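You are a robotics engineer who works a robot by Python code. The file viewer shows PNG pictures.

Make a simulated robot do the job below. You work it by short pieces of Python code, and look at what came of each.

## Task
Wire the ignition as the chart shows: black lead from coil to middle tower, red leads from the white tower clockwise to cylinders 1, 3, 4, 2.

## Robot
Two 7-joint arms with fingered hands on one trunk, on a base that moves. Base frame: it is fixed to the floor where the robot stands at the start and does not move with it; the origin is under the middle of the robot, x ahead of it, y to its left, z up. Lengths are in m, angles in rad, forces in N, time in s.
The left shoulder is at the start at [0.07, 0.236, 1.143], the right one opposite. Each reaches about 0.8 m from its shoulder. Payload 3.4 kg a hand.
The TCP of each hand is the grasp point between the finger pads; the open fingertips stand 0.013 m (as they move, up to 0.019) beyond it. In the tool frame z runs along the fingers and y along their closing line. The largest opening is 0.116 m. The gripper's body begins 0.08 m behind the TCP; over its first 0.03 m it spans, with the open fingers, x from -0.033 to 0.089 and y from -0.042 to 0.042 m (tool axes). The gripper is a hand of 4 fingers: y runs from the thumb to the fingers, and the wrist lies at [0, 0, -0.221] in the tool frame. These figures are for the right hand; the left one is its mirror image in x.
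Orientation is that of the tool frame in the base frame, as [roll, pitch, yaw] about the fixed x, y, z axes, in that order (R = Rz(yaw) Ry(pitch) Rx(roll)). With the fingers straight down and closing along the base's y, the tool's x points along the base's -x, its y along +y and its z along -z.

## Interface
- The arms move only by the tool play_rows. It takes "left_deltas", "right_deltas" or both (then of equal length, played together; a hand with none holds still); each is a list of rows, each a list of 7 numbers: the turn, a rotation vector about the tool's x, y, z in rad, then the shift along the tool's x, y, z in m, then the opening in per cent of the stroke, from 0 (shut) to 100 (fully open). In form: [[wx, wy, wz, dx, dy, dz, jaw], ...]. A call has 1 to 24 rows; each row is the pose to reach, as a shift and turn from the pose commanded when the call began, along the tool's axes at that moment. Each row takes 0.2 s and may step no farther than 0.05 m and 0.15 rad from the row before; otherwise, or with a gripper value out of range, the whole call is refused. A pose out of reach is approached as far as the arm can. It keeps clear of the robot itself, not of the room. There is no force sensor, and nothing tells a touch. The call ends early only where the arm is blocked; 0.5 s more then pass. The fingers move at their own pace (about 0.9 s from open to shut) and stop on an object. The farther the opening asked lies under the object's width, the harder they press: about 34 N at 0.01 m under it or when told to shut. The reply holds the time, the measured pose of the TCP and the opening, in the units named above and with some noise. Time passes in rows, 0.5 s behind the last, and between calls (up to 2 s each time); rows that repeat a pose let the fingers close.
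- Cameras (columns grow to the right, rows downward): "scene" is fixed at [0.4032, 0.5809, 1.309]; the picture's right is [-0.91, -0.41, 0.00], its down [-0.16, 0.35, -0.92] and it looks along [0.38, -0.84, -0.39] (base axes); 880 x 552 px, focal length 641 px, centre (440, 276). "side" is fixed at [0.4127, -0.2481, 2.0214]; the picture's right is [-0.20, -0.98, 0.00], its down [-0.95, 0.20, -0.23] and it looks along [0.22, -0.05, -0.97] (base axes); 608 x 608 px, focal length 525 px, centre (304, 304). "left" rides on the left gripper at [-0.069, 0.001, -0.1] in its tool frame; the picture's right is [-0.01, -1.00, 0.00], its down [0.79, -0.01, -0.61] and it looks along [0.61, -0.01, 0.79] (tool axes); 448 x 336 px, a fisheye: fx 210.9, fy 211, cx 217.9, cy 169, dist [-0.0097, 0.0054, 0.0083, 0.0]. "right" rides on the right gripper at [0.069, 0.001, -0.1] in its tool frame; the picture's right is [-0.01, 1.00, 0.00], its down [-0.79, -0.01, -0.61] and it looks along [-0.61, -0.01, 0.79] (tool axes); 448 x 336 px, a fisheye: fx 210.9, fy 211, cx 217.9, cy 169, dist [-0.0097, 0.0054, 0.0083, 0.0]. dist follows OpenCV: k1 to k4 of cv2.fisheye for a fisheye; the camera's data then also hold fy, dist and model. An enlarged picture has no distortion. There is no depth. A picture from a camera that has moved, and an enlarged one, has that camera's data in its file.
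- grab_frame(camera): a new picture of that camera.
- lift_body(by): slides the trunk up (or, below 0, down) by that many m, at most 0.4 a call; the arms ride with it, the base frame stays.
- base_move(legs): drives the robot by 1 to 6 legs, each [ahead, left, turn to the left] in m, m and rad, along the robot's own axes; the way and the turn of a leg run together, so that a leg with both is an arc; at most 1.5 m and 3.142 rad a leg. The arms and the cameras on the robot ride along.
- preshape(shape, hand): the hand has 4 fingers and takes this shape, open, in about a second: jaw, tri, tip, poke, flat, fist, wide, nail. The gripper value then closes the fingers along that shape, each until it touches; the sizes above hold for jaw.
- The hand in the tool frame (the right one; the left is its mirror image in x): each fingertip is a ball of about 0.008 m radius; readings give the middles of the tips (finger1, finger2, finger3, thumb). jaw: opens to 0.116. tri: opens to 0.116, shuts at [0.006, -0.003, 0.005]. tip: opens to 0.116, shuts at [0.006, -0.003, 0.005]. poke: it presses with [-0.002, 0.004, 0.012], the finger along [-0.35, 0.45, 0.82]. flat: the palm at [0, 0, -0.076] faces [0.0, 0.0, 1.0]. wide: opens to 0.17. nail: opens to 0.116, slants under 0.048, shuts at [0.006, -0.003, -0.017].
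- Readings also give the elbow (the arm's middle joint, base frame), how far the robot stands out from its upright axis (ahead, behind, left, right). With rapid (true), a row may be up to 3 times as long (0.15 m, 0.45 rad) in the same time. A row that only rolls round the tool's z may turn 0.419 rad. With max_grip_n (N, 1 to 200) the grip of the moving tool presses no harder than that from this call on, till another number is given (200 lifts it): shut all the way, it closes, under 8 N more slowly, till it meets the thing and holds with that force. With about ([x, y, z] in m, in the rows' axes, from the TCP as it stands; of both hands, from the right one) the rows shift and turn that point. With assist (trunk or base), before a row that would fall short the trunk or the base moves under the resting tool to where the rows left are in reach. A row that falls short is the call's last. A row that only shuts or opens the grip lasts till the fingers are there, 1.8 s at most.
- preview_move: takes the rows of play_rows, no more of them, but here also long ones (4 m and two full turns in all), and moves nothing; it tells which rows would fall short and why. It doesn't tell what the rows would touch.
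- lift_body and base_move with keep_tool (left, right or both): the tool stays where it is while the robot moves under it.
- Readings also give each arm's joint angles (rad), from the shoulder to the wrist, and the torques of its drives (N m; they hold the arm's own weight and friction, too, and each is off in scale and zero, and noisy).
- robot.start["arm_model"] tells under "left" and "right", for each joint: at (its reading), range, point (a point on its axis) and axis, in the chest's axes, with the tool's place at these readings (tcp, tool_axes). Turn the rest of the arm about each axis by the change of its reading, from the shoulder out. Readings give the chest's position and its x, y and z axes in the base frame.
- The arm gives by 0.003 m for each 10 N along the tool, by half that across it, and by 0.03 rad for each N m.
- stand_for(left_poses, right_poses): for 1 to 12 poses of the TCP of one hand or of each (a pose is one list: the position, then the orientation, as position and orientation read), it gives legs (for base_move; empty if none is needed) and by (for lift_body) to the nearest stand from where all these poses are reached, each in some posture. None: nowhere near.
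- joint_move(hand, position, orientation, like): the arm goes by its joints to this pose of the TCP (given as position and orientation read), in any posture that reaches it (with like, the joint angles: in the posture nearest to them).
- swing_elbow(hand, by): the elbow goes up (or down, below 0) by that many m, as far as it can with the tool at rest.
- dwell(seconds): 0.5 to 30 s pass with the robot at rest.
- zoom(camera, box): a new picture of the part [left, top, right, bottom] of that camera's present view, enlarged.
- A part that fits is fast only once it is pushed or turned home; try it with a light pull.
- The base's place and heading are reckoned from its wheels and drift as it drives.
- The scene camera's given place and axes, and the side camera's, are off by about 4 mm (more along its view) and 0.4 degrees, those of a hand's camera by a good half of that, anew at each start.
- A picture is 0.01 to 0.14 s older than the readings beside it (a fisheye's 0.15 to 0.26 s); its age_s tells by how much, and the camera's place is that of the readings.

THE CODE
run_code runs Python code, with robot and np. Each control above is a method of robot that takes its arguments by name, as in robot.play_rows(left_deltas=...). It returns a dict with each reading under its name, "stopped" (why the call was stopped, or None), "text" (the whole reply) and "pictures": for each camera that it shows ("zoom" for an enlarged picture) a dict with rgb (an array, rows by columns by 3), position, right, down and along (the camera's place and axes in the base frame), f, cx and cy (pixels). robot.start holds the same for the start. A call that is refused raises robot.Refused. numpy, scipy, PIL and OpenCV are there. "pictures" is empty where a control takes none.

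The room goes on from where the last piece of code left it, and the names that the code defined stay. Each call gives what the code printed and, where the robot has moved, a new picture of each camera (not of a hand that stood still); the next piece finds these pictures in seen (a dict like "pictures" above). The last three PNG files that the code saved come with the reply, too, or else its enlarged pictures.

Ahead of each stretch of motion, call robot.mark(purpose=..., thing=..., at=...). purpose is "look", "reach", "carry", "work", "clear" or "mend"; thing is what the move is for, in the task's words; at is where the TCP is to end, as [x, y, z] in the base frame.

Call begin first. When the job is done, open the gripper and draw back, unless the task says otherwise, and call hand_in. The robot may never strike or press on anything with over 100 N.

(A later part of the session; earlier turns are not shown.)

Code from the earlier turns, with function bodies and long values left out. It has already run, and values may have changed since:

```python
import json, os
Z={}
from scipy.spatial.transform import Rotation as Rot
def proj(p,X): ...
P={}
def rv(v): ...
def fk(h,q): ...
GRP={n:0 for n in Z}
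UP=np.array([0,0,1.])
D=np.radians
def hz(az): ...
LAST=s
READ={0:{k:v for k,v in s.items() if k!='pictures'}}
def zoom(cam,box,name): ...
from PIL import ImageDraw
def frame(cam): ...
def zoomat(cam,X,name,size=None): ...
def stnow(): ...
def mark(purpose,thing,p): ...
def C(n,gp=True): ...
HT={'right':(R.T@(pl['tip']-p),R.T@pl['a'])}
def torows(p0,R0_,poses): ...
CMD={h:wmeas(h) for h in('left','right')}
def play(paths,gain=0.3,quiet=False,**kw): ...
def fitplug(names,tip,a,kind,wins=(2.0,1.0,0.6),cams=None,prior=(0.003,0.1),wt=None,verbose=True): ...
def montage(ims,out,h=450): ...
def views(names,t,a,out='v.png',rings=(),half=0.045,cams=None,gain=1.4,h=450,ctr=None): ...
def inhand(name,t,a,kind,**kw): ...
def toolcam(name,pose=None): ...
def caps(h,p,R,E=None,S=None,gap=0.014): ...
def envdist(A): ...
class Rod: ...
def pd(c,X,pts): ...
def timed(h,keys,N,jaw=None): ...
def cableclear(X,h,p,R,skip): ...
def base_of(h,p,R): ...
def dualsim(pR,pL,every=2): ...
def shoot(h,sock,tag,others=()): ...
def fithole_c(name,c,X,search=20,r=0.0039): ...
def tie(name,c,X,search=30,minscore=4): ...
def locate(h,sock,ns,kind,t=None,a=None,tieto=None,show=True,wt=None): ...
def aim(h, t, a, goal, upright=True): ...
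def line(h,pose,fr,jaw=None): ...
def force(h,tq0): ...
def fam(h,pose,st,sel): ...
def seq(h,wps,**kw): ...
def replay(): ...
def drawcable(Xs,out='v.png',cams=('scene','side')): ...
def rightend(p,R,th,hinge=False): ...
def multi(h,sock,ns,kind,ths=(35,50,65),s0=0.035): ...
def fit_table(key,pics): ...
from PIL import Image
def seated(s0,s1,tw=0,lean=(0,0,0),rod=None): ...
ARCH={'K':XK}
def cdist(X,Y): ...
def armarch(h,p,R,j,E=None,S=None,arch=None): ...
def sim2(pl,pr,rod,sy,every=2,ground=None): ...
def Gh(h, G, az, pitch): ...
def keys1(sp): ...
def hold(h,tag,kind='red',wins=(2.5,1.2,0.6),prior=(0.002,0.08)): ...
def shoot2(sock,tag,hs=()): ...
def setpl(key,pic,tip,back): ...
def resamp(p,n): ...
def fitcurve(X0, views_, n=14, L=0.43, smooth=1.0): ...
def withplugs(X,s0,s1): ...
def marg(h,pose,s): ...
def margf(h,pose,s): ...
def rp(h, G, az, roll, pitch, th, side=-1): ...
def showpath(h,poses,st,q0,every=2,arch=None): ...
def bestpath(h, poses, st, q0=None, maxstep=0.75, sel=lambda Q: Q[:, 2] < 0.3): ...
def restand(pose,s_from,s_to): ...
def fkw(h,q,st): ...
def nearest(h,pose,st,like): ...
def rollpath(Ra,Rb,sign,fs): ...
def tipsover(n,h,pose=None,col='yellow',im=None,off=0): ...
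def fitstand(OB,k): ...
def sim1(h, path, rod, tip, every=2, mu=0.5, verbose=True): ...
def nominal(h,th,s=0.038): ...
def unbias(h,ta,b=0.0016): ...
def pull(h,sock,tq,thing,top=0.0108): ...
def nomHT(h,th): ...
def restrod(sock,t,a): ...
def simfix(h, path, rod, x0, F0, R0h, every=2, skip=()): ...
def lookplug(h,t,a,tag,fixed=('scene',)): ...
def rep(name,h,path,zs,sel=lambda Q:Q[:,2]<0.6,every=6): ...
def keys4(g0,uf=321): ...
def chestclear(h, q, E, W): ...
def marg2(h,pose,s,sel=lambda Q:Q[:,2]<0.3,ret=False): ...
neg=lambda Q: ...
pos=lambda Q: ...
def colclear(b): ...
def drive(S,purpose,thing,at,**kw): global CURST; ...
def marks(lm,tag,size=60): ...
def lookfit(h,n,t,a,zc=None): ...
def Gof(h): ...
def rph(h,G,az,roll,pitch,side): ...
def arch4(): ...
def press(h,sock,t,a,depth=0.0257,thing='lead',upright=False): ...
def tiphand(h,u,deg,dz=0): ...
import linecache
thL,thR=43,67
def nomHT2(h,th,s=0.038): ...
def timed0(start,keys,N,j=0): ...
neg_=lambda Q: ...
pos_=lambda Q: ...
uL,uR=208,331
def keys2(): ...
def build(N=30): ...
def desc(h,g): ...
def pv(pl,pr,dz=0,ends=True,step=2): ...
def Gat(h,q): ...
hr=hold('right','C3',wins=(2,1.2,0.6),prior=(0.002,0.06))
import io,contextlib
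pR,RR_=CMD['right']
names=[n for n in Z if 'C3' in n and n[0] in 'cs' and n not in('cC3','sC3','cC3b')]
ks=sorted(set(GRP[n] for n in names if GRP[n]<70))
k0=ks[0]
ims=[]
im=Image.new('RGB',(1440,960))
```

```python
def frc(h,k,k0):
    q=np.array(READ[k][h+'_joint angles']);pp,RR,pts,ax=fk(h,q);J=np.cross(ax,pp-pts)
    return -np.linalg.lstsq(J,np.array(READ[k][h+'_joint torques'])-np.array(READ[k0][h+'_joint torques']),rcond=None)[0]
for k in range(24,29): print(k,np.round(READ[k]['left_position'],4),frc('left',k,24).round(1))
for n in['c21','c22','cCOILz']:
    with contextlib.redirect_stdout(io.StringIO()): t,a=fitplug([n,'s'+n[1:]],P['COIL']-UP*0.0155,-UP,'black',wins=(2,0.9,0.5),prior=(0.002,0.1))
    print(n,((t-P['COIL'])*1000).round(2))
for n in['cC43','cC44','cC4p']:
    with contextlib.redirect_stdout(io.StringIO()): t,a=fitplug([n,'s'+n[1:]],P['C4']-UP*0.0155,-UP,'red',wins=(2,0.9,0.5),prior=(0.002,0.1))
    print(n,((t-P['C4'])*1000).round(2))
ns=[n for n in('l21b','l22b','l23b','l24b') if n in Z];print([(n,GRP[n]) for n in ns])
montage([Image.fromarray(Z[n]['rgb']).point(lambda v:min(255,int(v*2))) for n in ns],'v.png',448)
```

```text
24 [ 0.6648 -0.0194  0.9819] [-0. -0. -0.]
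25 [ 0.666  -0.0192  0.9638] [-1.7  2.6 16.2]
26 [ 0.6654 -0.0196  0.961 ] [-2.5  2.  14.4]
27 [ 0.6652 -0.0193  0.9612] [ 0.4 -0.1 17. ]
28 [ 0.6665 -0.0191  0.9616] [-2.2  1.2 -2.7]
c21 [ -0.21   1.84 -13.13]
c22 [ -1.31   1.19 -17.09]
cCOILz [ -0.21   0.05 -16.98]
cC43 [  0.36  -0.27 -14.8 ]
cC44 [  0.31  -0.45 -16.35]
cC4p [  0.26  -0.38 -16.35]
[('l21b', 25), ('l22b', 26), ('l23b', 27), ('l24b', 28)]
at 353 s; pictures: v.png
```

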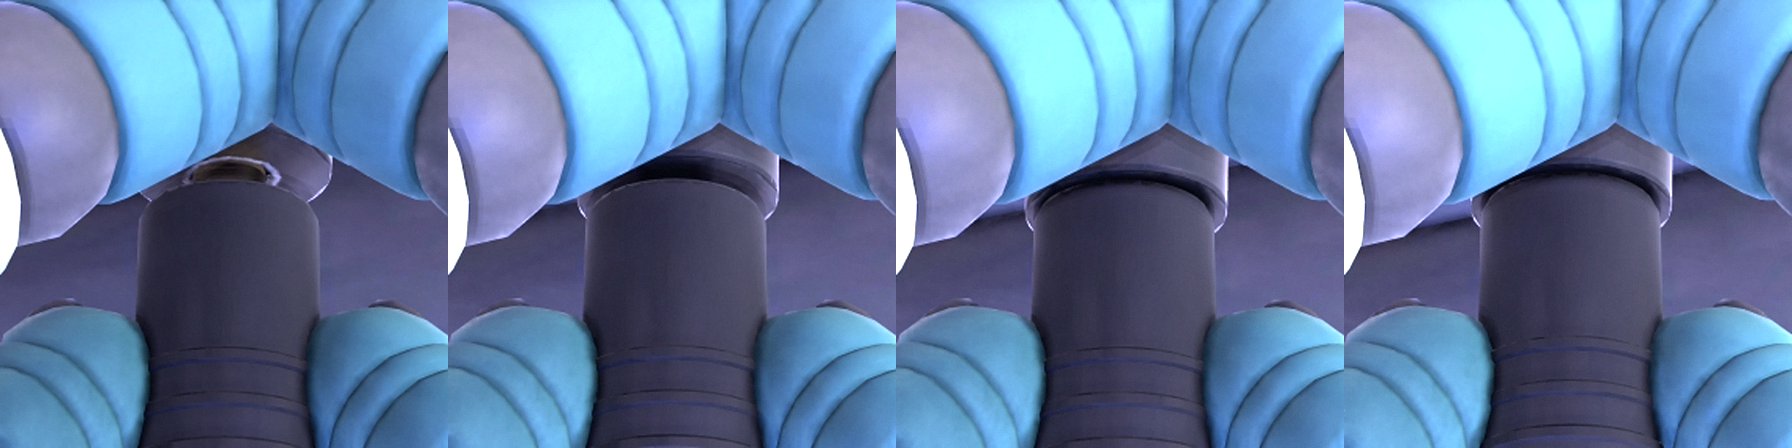

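```python
G2=pR+RR_@np.array([-0.019,-0.0028,0.0035]);print(G2-P['C2'])
G3=G2+(P['C3']-P['C2'])-UP*0.001
best=None
for u3 in(331,335,339):
    dR=rv(UP*D(u3-uR));dR=rv(np.cross(hz(u3),UP)*D(4.5))@dR;R3=dR@RR_;g3=(G3-R3@np.array([-0.019,0,0.0035]),R3)
    AR={k:v for k,v in ARCH.items() if k!='3'}
    print(u3,np.degrees(np.arcsin(-R3[2,2])).round(1),armarch('right',*g3,22,arch=AR),armarch('right',*g3,22,arch={'3':ARCH['3']}),armarch('right',*g3,0,arch={'3':ARCH['3']}),fam('right',g3,stnow(),pos_),'spare tips z',(g3[0]+R3@[0.019,0,0.0035])[2].round(4))
u3=335;dR=rv(np.cross(hz(u3),UP)*D(4.5))@rv(UP*D(u3-uR));R3=dR@RR_;g3=(G3-R3@np.array([-0.019,0,0.0035]),R3);u_=hz(u3)
k3=[(0.25,*rp('right',[0.86,-0.42,1.075],319,0,70,thR,-1)),(0.48,*rp('right',[0.882,-0.305,1.065],329,0,76,thR,-1)),(0.67,*rp('right',[0.870,-0.250,1.02],335,0,82,thR,-1)),(0.83,g3[0]+u_*0.024+UP*0.018,R3),(0.93,g3[0]+u_*0.008+UP*0.005,R3),(1,*g3)]
p3=timed('right',k3,15,jaw=[(0.36,22),(1,22)])
o=showpath('right',p3,stnow(),LAST['right_joint angles'],every=1);print(robot.preview_move(right_deltas=torows(*CMD['right'],p3+[(g3[0]-UP*0.009,R3,0)]))['text'][:200])
```

```text
[0.0032 0.0006 0.0271]
331 70.2 (0.011, 'prox', '4') (0.005, 'box', '3') (0.005, 'box', '3') (0.87, [1.2, 0.5, -1.6, 1.2, -1.4, 1.1, -0.0]) spare tips z 0.955
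335 70.2 (0.013, 'prox', '4') (0.006, 'box', '3') (0.006, 'box', '3') (0.84, [1.2, 0.5, -1.6, 1.1, -1.4, 1.2, -0.1]) spare tips z 0.955
339 70.2 (0.012, 'prox', '4') (0.006, 'box', '3') (0.006, 'box', '3') (0.83, [1.2, 0.5, -1.7, 1.1, -1.3, 1.2, -0.2]) spare tips z 0.955
right max step 0.041 0.071
0 [ 0.815 -0.53   1.069] ([1.2, 1.7, -1.5, 2.2, -1.8, 1.2, 0.4], 0.32, 0.25, [0.65, -0.77, 1.39]) (0.1219, 'prox', 'wall') (0.166, 'tip', '4')
1 [ 0.84  -0.498  1.075] ([1.7, 1.5, -2.0, 2.1, -1.7, 1.3, 0.4], 0.43, 0.55, [0.68, -0.75, 1.39]) (0.0953, 'cam', 'wall') (0.142, 'tip', '4')
2 [ 0.861 -0.465  1.078] ([1.8, 1.4, -2.1, 2.0, -1.6, 1.2, 0.3], 0.42, 0.16, [0.71, -0.72, 1.4]) (0.0719, 'cam', 'wall') (0.119, 'tip', '4')
3 [ 0.875 -0.431  1.079] ([1.8, 1.2, -2.2, 1.9, -1.5, 1.2, 0.3], 0.39, 0.15, [0.74, -0.69, 1.41]) (0.055, 'cam', 'wall') (0.097, 'tip', '4')
4 [ 0.886 -0.393  1.077] ([1.8, 1.0, -2.2, 1.8, -1.4, 1.1, 0.2], 0.38, 0.16, [0.76, -0.65, 1.42]) (0.0411, 'cam', 'wall') (0.074, 'tip', '4')
5 [ 0.894 -0.354  1.074] ([1.7, 0.9, -2.1, 1.6, -1.4, 1.2, 0.1], 0.51, 0.14, [0.77, -0.62, 1.4]) (0.0295, 'cam', 'wall') (0.057, 'tip', '4')
6 [ 0.899 -0.32   1.068] ([1.6, 0.8, -2.0, 1.5, -1.3, 1.2, 0.1], 0.59, 0.13, [0.78, -0.59, 1.39]) (0.0223, 'cam', 'wall') (0.04, 'tip', '4')
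7 [ 0.897 -0.294  1.057] ([1.6, 0.7, -1.9, 1.4, -1.3, 1.2, 0.0], 0.64, 0.11, [0.79, -0.56, 1.38]) (0.0203, 'cam', 'wall') (0.03, 'tip', '4')
8 [ 0.893 -0.271  1.036] ([1.5, 0.6, -1.9, 1.3, -1.3, 1.2, -0.1], 0.67, 0.12, [0.79, -0.54, 1.36]) (0.0215, 'cam', 'wall') (0.02, 'prox', '4')
9 [ 0.887 -0.256  1.017] ([1.4, 0.6, -1.9, 1.2, -1.3, 1.2, -0.1], 0.7, 0.1, [0.79, -0.52, 1.35]) (0.0239, 'cam', 'wall') (0.014, 'prox', '4')
10 [ 0.878 -0.247  0.999] ([1.4, 0.5, -1.9, 1.1, -1.2, 1.2, -0.2], 0.7, 0.05, [0.78, -0.51, 1.34]) (0.0269, 'wrist', 'wall') (0.011, 'prox', '4')
11 [ 0.869 -0.24   0.984] ([1.3, 0.5, -1.9, 1.1, -1.2, 1.1, -0.2], 0.71, 0.04, [0.78, -0.51, 1.33]) (0.0175, 'tip', 'plugC3') (0.009, 'prox', '4')
12 [ 0.858 -0.235  0.973] ([1.3, 0.5, -1.8, 1.1, -1.2, 1.1, -0.2], 0.72, 0.03, [0.78, -0.51, 1.32]) (0.0059, 'tip', 'plugC3') (0.009, 'prox', '4')
13 [ 0.849 -0.231  0.967] ([1.3, 0.5, -1.8, 1.1, -1.2, 1.1, -0.2], 0.72, 0.02, [0.78, -0.51, 1.31]) (0.0013, 'tip', 'plugC3') (0.009, 'box', '3')
14 [ 0.846 -0.229  0.965] ([1.3, 0.5, -1.8, 1.1, -1.3, 1.1, -0.2], 0.72, 0.01, [0.78, -0.51, 1.31]) (0.0005, 'tip', 'plugC3') (0.006, 'box', '3')
every row is in reach
right fingertips at the last pose, as now bent (base frame): [[0.835, -0.293, 0.942], [0.803, -0.278, 0.955], [0.856, -0.158, 0.96], [0.889, -0.172, 0.947]]
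at 353 s; pictures: scene, side
```

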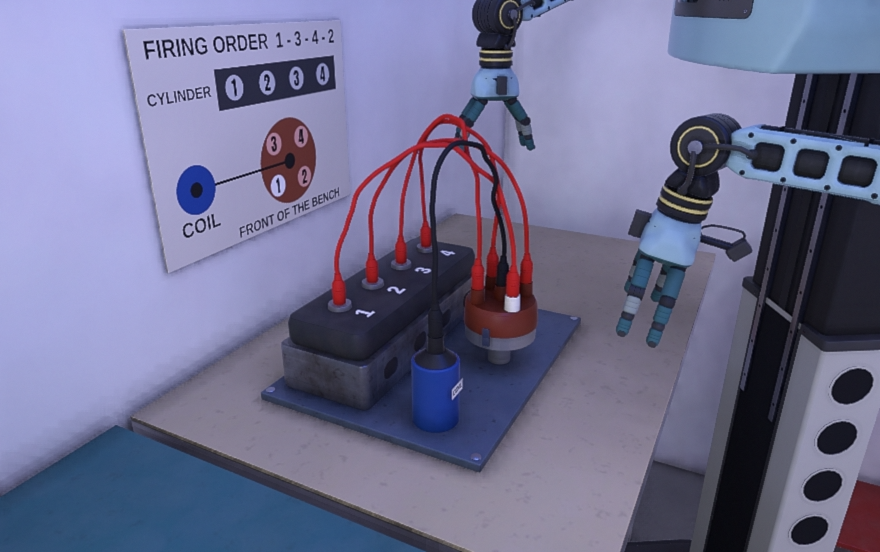

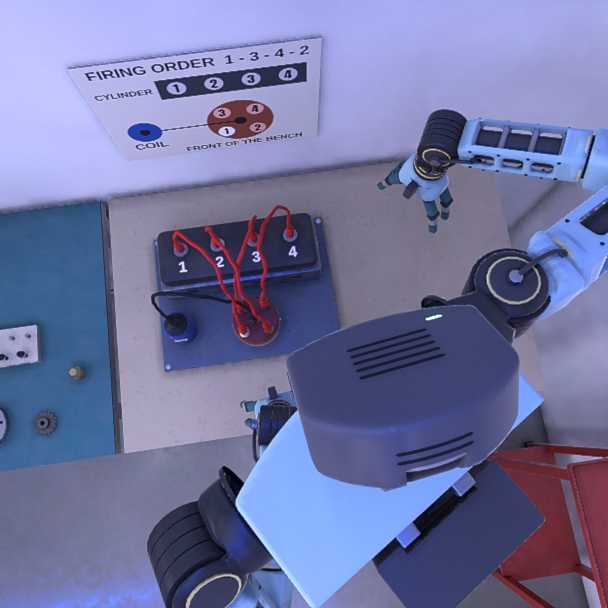

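```python
g3=(g3[0]-UP*0.001,R3);k3[-1]=(1,*g3);k3[-2]=(0.93,g3[0]+u_*0.008+UP*0.005,R3)
p3=timed('right',k3,15,jaw=[(0.30,22),(1,22)])
mark('mend','red lead in cylinder 3 (0.4 mm short of home)',g3[0]);r=play({'right':p3+[p3[-1]]},gain=0)
ns=shoot('right','C3','C3m')
ims=[]
for n in ns:
    uv=proj(C(n),P['C3']+UP*0.022);im=Image.fromarray(Z[n]['rgb']).point(lambda v:min(255,int(v*1.4)));w=190
    ims.append(im.crop((int(uv[0]-w),int(uv[1]-w),int(uv[0]+w),int(uv[1]+w))))
montage(ims,'v.png',600)
```

```text
right max step 0.041 0.071
err [-0.0008  0.0017  0.0003] [-0.0003  0.0002  0.0005]
right t 356.1 p [ 0.8453 -0.2276  0.964 ] rpy [-3.105   0.343  -0.4203] gap 0.0246 q [ 1.206  0.51  -1.719  1.138 -1.36   1.126 -0.129] tq [16.07, 0.43, 6.77, 0.86, 0.14, -0.01, 0.06] chest z 1.3966
  tips [[0.0196, 0.0217, 0.005], [-0.0186, 0.0205, 0.0051], [-0.018, -0.0213, 0.0052], [0.0184, -0.0211, 0.0045]]
at 356 s; pictures: scene, right, side, v.png
```

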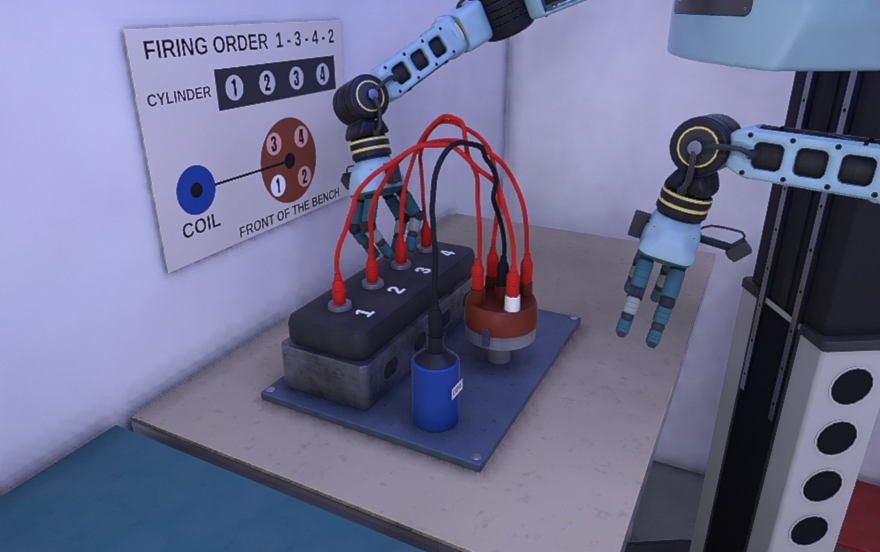

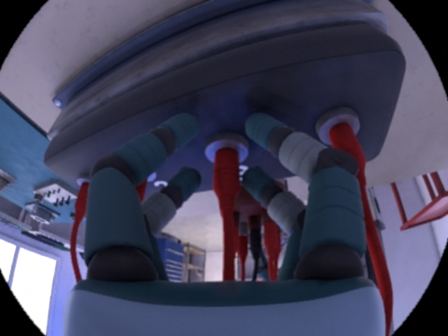

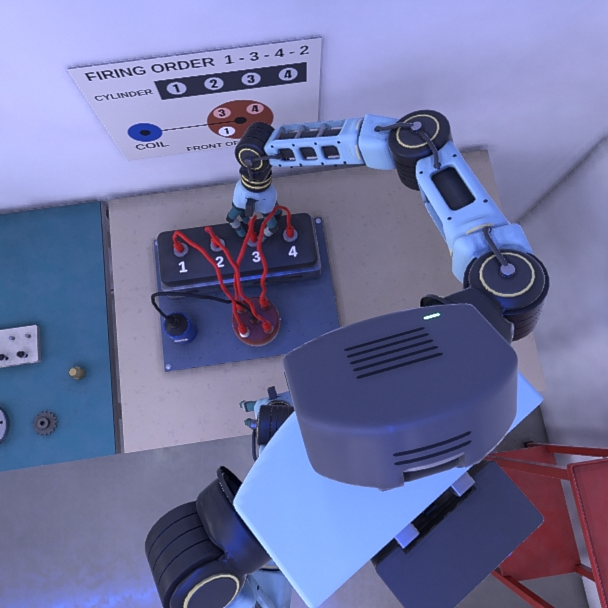

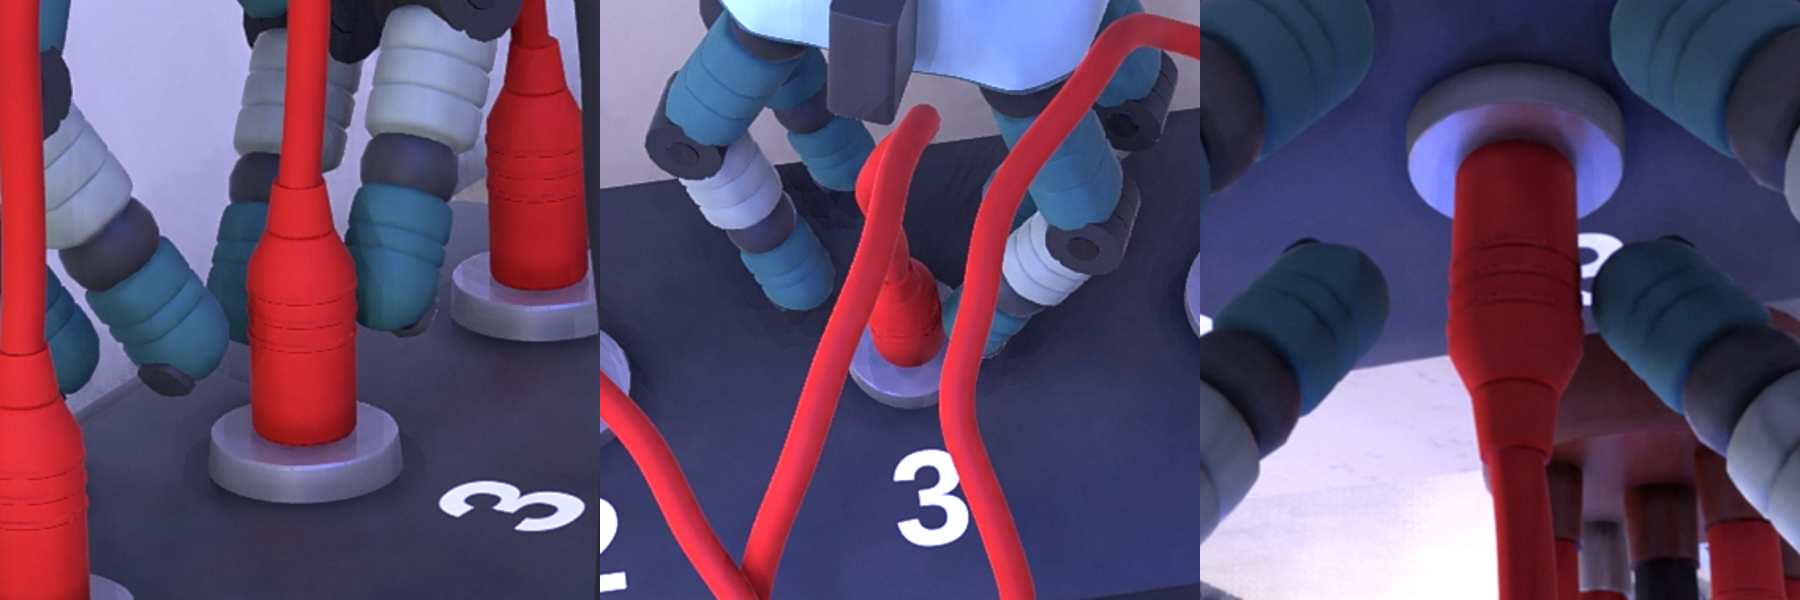

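```python
p,R=CMD['right'];a=R.T@(-UP);t=np.array([-0.019,0.003,0.005])+0.039*a
t,a=inhand('rC3m',t,a,'red',wins=(2.5,1.2,0.6),prior=(0.003,0.01));views(['rC3m'],t,a,out='v.png',cams={'rC3m':toolcam('rC3m')})
t,a=unbias('right',(t,a));g=np.array([-0.019,0,0.0045]);s_=(t-g)@a;off=t-s_*a-g;print(s_,off,R@off)
tr,ar=unbias('right',hr);s2=(tr-g)@ar;print('C2 hold',s2,tr-s2*ar-g)
```

```text
plug tip [-0.0105  0.0054  0.0432] axis [0.2531 0.028  0.967 ] n {'rC3m': 106} med 0.24
grip s 0.0232 toward camera -0.0015 lateral 0.0043 theta 75.3
0.03870832198787401 [-0.0004  0.0042 -0.    ] [-0.0021 -0.0037  0.    ]
C2 hold 0.04043314612109449 [-0.0016 -0.0018  0.0007]
at 356 s; pictures: v.png
```

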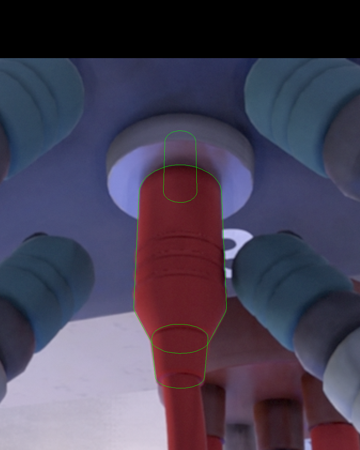

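```python
p,R=CMD['right'];p=p+R[:,1]*0.0032;tqR=np.array(LAST['right_joint torques']);pG3=p.copy()
mark('work','red lead into cylinder 3 (press home)',p-UP*0.001)
r=play({'right':[(p,R,22),(p,R,0)]+[(p-UP*z,R,0) for z in(0.003,0.006,0.009,0.009)]},gain=0);print(force('right',tqR).round(1))
HT['right']=nominal('right',70,0.039)
ns=shoot2('C3','C3n');t_,a_=locate('right','C3',ns,'red',t=P['C3']-UP*0.016,a=-UP)
T=np.array(LAST['right_position'])+np.array(LAST['right_fingertips'])@Rot.from_euler('xyz',LAST['right_orientation']).as_matrix().T;print(np.sort(T[:,2]))
```

```text
err [-0.0004  0.0021  0.0061] [0.0043 0.0058 0.0008]
right t 358.2 p [ 0.8443 -0.2301  0.9607] rpy [-3.103   0.35   -0.4193] gap 0.0021 q [ 1.194  0.51  -1.714  1.122 -1.353  1.124 -0.15 ] tq [8.22, 0.05, 1.47, -0.62, -0.71, -0.18, 0.02] chest z 1.3964
  tips [[0.0184, 0.0064, 0.0039], [-0.0192, 0.0136, 0.0043], [-0.0187, -0.0132, 0.0053], [0.0189, -0.0019, 0.0033]]
[-1.1 -1.7 19.8]
plug tip [ 0.8257 -0.2222  0.9254] axis [-0.0041  0.0022 -1.    ] n {'cC3n': 87, 'sC3n': 32} med 0.4
tip - hole (mm) [  0.2  -0.3 -16.3] tilt deg [-0.2  0.1]
[0.9505 0.9512 0.9626 0.9628]
at 358 s; pictures: scene, right, side, v.png
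```

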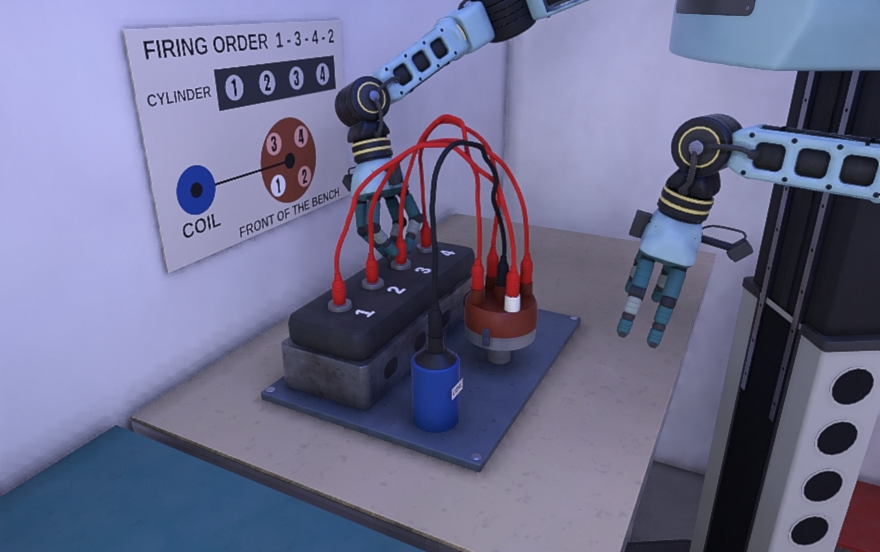

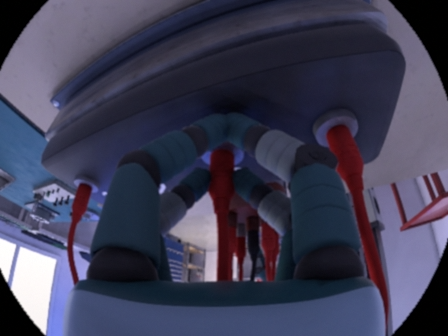

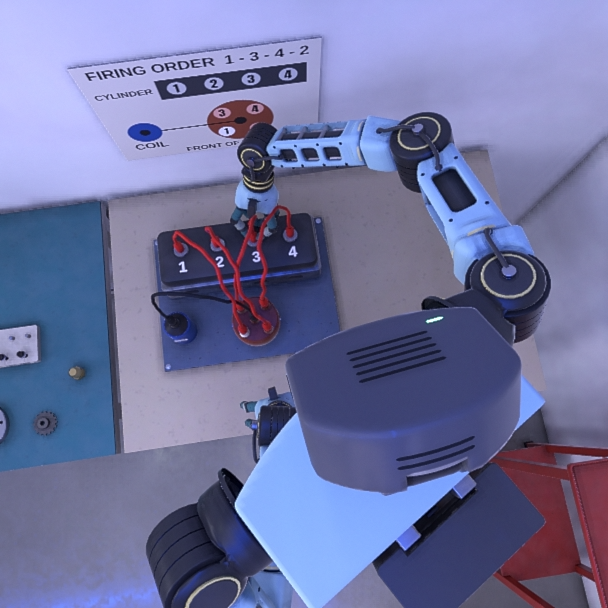

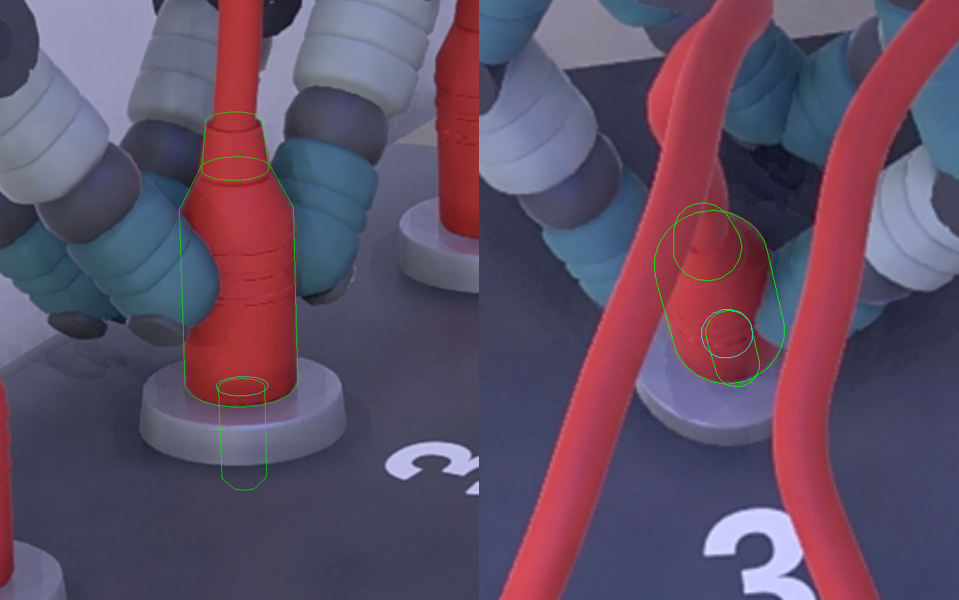

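```python
def seatgap(s,tag):
    acc=[];n=tag+s
    for i in range(4):
        zoomat('scene',P[s]+UP*0.02,n);os.remove(n+'.png');acc.append(Z[n]['rgb'].astype(float))
    Z[n]['rgb']=np.mean(acc,0);return gapof(s,n)
from scipy.ndimage import map_coordinates
def gapof(s,n):
    c=C(n);im=np.array(Z[n]['rgb'],float);d=c['position']-P[s];az=np.degrees(np.arctan2(d[1],d[0]));out=[]
    zz=np.linspace(-0.0012,0.002,65)
    for da in(-25,-12,0,12,25):
        uv=proj(c,P[s]+hz(az+da)*0.0085+zz[:,None]*UP)-0.5
        v=[map_coordinates(im[...,k],[uv[:,1],uv[:,0]],order=1) for k in(1,)][0];mid=(v[:6].mean()+v[-12:].mean())/2
        i=np.where(v<mid)[0][0];out.append(np.interp(mid,[v[i],v[i-1]],[zz[i],zz[i-1]]))
    return round(float(np.mean(out))*1000,2)
print('before',{s:gapof(s,'tmp'+s) for s in['C1','C2','C3','C4']})
print('now',{s:seatgap(s,'g') for s in['C1','C2','C3']})
```

```text
before {'C1': -0.05, 'C2': 0.0, 'C3': 0.28, 'C4': -0.0}
now {'C1': -0.05, 'C2': 0.01, 'C3': 0.12}
at 358 s; pictures: 966_zoom.png, 968_zoom.png, 970_zoom.png
```

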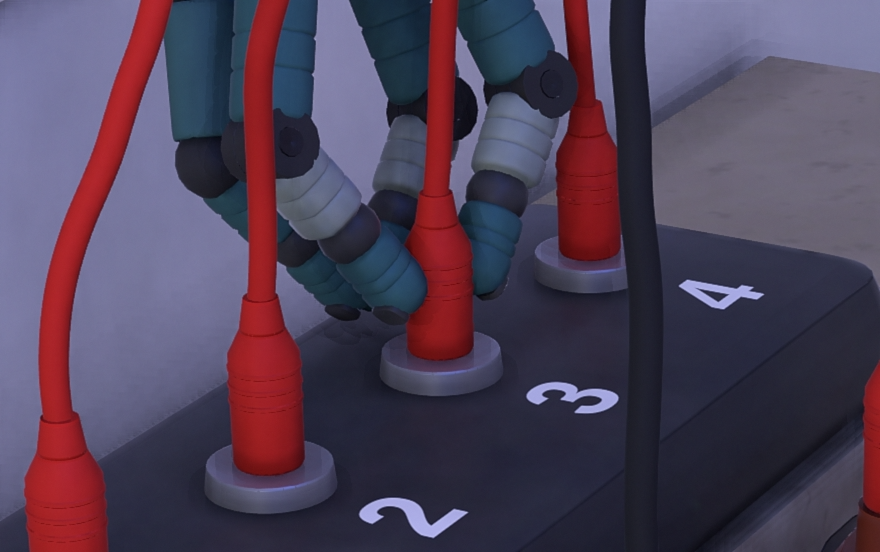

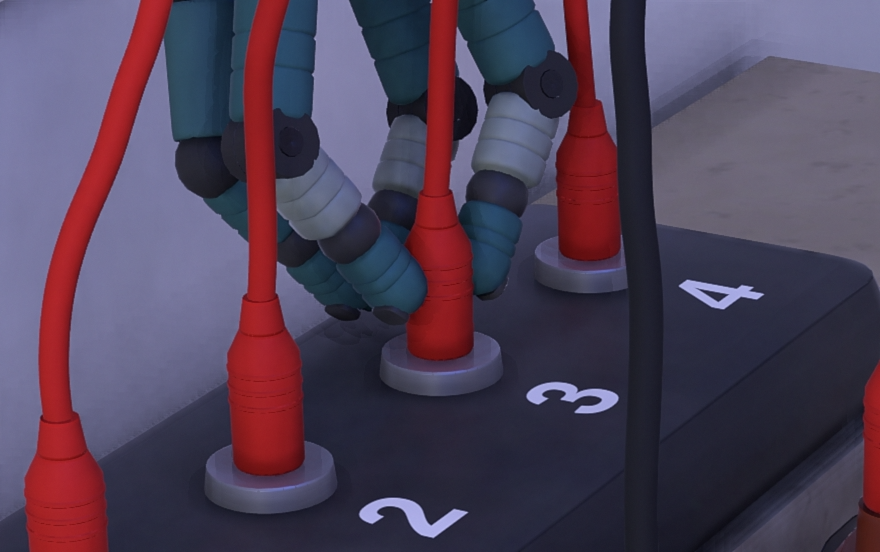

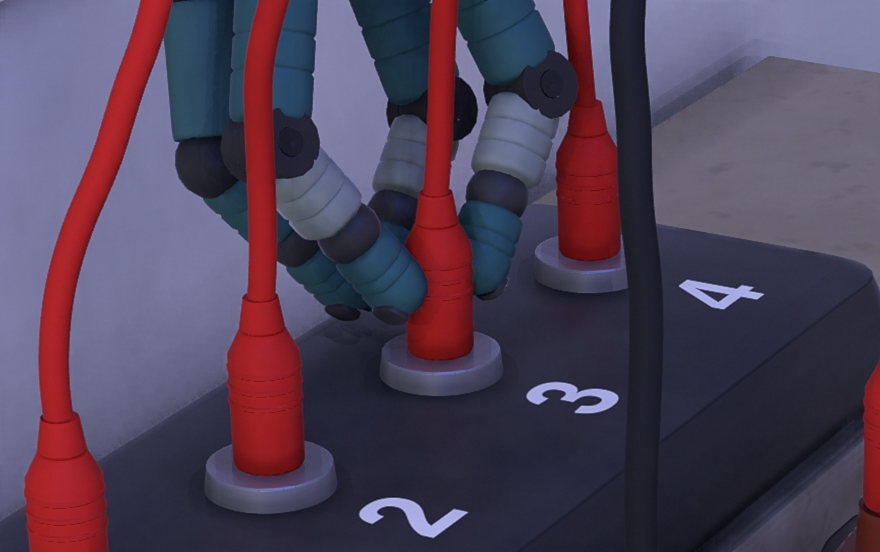

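```python
p,R=CMD['right'];pn=pG3-UP*0.0003
mark('work','red lead into cylinder 3 (press home)',pn)
r=play({'right':[(p-UP*0.0018,R,0),(p-UP*0.0018,R,0),(p+UP*0.004,R,0),(pn,R,0)]},gain=0,quiet=True)
kq=[(0.09,pn+u_*0.010+UP*0.006-R[:,1]*0.001,R),(0.2,g3[0]+u_*0.025+UP*0.020,R),(0.35,*k3[2][1:]),(0.53,*k3[1][1:]),(0.76,*k3[0][1:]),(1,*rp('right',[0.79,-0.53,1.05],305,0,67,thR,-1))]
pq=[(pn,R,22)]+timed('right',kq,15,jaw=[(0.001,22),(0.68,22),(1,100)])
cl=[armarch('right',*q,arch=AR)[0] for q in pq];wl_=[envdist(caps('right',*q[:2],gap=0.008+q[2]*0.00058))[0] for q in pq];print(cl,wl_)
txt=robot.preview_move(right_deltas=torows(*CMD['right'],pq))['text'][:100];print(txt)
if 'every row is in reach' in txt and min(cl)>0.002 and min(wl_[3:])>0.008:
    mark('clear','red lead for cylinder 3',pq[-1][0]);r=play({'right':pq+[pq[-1]]},gain=0.5)
```

```text
err [ 0.0009  0.0011 -0.0012] [ 0.001  -0.0015 -0.0012]
right max step 0.043 0.074
[0.011, 0.009, 0.007, 0.008, 0.01, 0.013, 0.019, 0.029, 0.04, 0.057, 0.074, 0.097, 0.119, 0.142, 0.167, 0.179] [0.0011, 0.0024, 0.0071, 0.0147, 0.0277, 0.0242, 0.0218, 0.0203, 0.0221, 0.0291, 0.0405, 0.0544, 0.0717, 0.0959, 0.1228, 0.1329]
every row is in reach
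right fingertips at the last pose, as now bent (base frame): [[0.812, -0.562, 
err [-0.0018  0.0017 -0.0023] [ 0.004  -0.004   0.0016]
right t 365.0 p [ 0.7991 -0.5439  1.0527] rpy [-3.136   0.001  -0.9583] gap 0.116 q [ 1.361  1.726 -1.813  2.236 -1.836  1.196  0.431] tq [4.02, 1.17, 6.18, 0.92, -0.06, -0.02, 0.07] chest z 1.3954
  tips [[0.0196, 0.0655, 0.0053], [-0.0183, 0.0663, 0.0043], [-0.0197, -0.0662, 0.0047], [0.019, -0.066, 0.0045]]
at 365 s; pictures: scene, right, side
```

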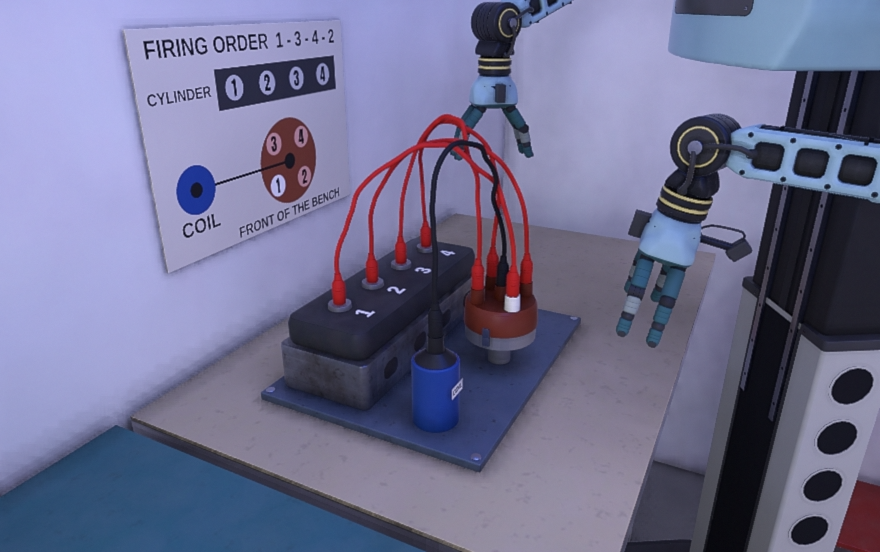

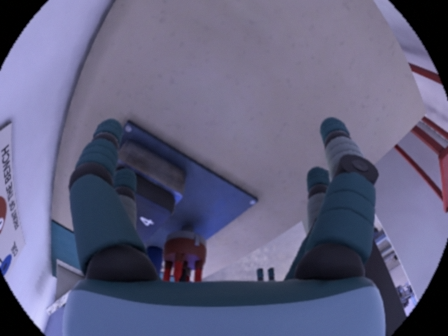

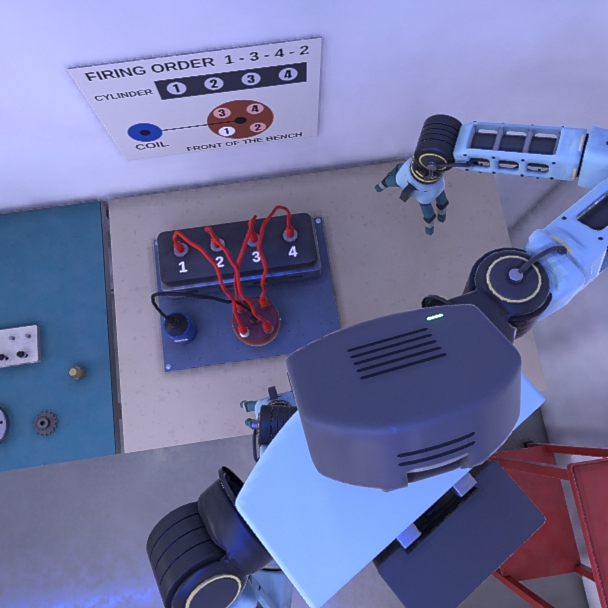

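```python
for s in ['COIL','M','W','C1','T3','C3','T4','C4','T2','C2']:
    ns=shoot2(s,s+'y')
    with contextlib.redirect_stdout(io.StringIO()): t,a=fitplug(ns,P[s]-UP*0.016,-UP,'black' if s in('COIL','M') else 'red',wins=(1.6,0.9,0.5),prior=(0.002,0.1))
    print(s,((t-P[s])*1000).round(1),seatgap(s,'y') if s[0]=='C' and s!='COIL' else '')
zoom('side',[140,190,330,380],'fin_s')
montage([Image.fromarray(robot.start['pictures']['side']['rgb']),Image.fromarray(Z[frame('side')]['rgb'])],'cmp.png',608)
zoom('scene',[270,100,610,480],'fin_c')
```

```text
COIL [ -0.2   0.1 -16.9] 
M [  0.1  -0.  -16.9] 
W [  0.3  -0.  -16.5] 
C1 [  0.1  -0.1 -16.4] -0.05
T3 [  0.1   0.  -16.7] 
C3 [  0.1  -0.  -16.3] 0.05
T4 [ -0.1  -0.  -16.7] 
C4 [  0.2  -0.2 -16.3] 0.0
T2 [ -0.   -0.  -16.9] 
C2 [  0.2  -0.3 -16.4] 0.02
at 365 s; pictures: fin_s.png, cmp.png, fin_c.png
```

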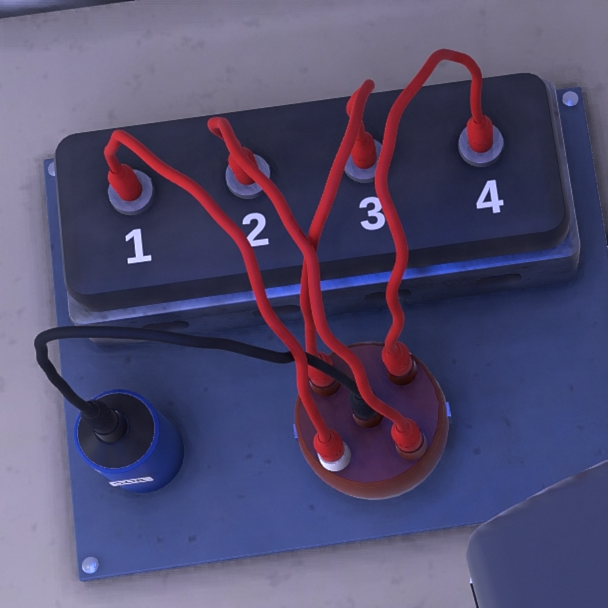

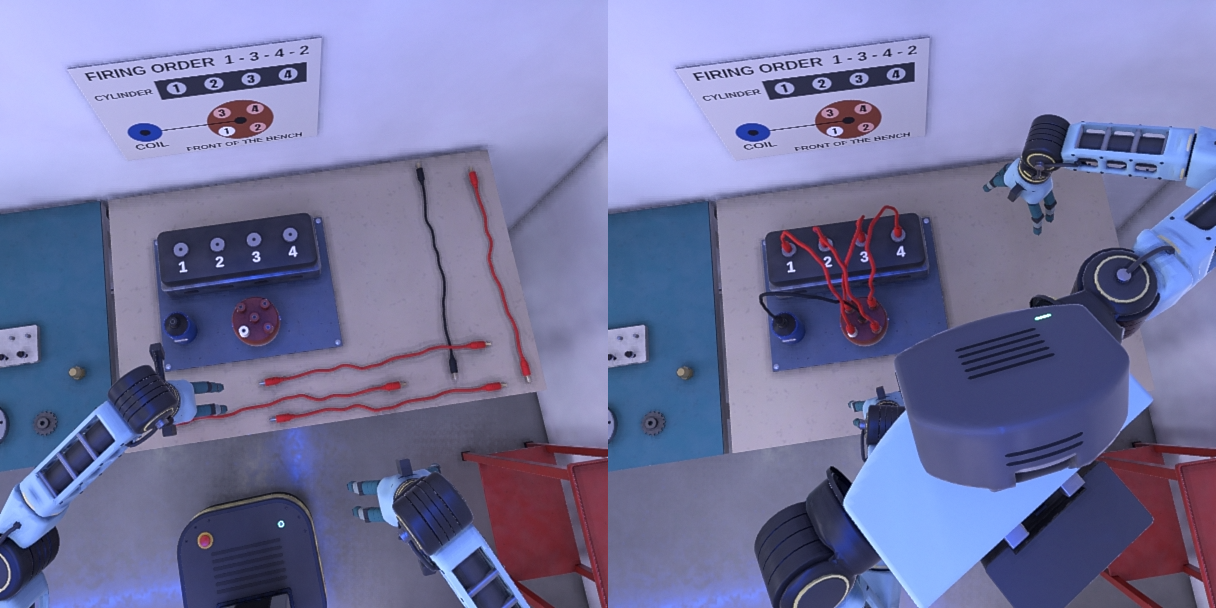

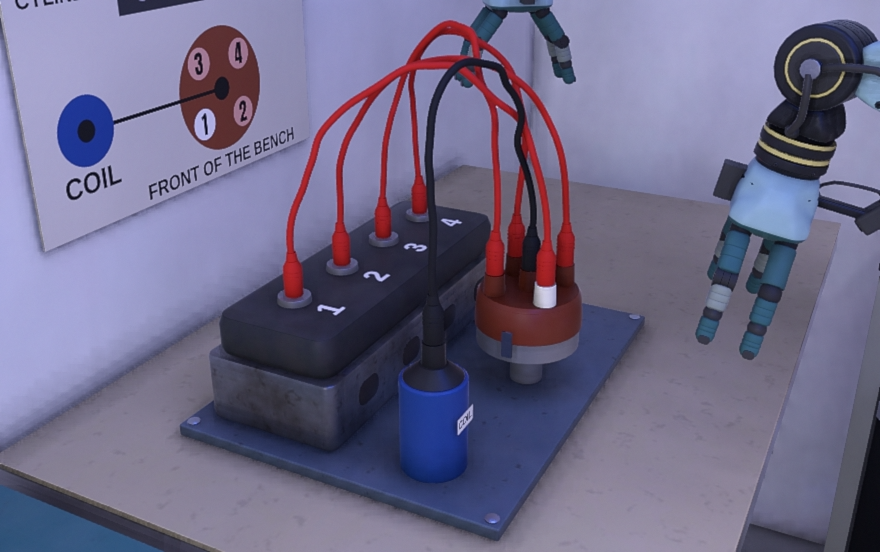

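Request:
hand_in()

```text
Handed in.
```

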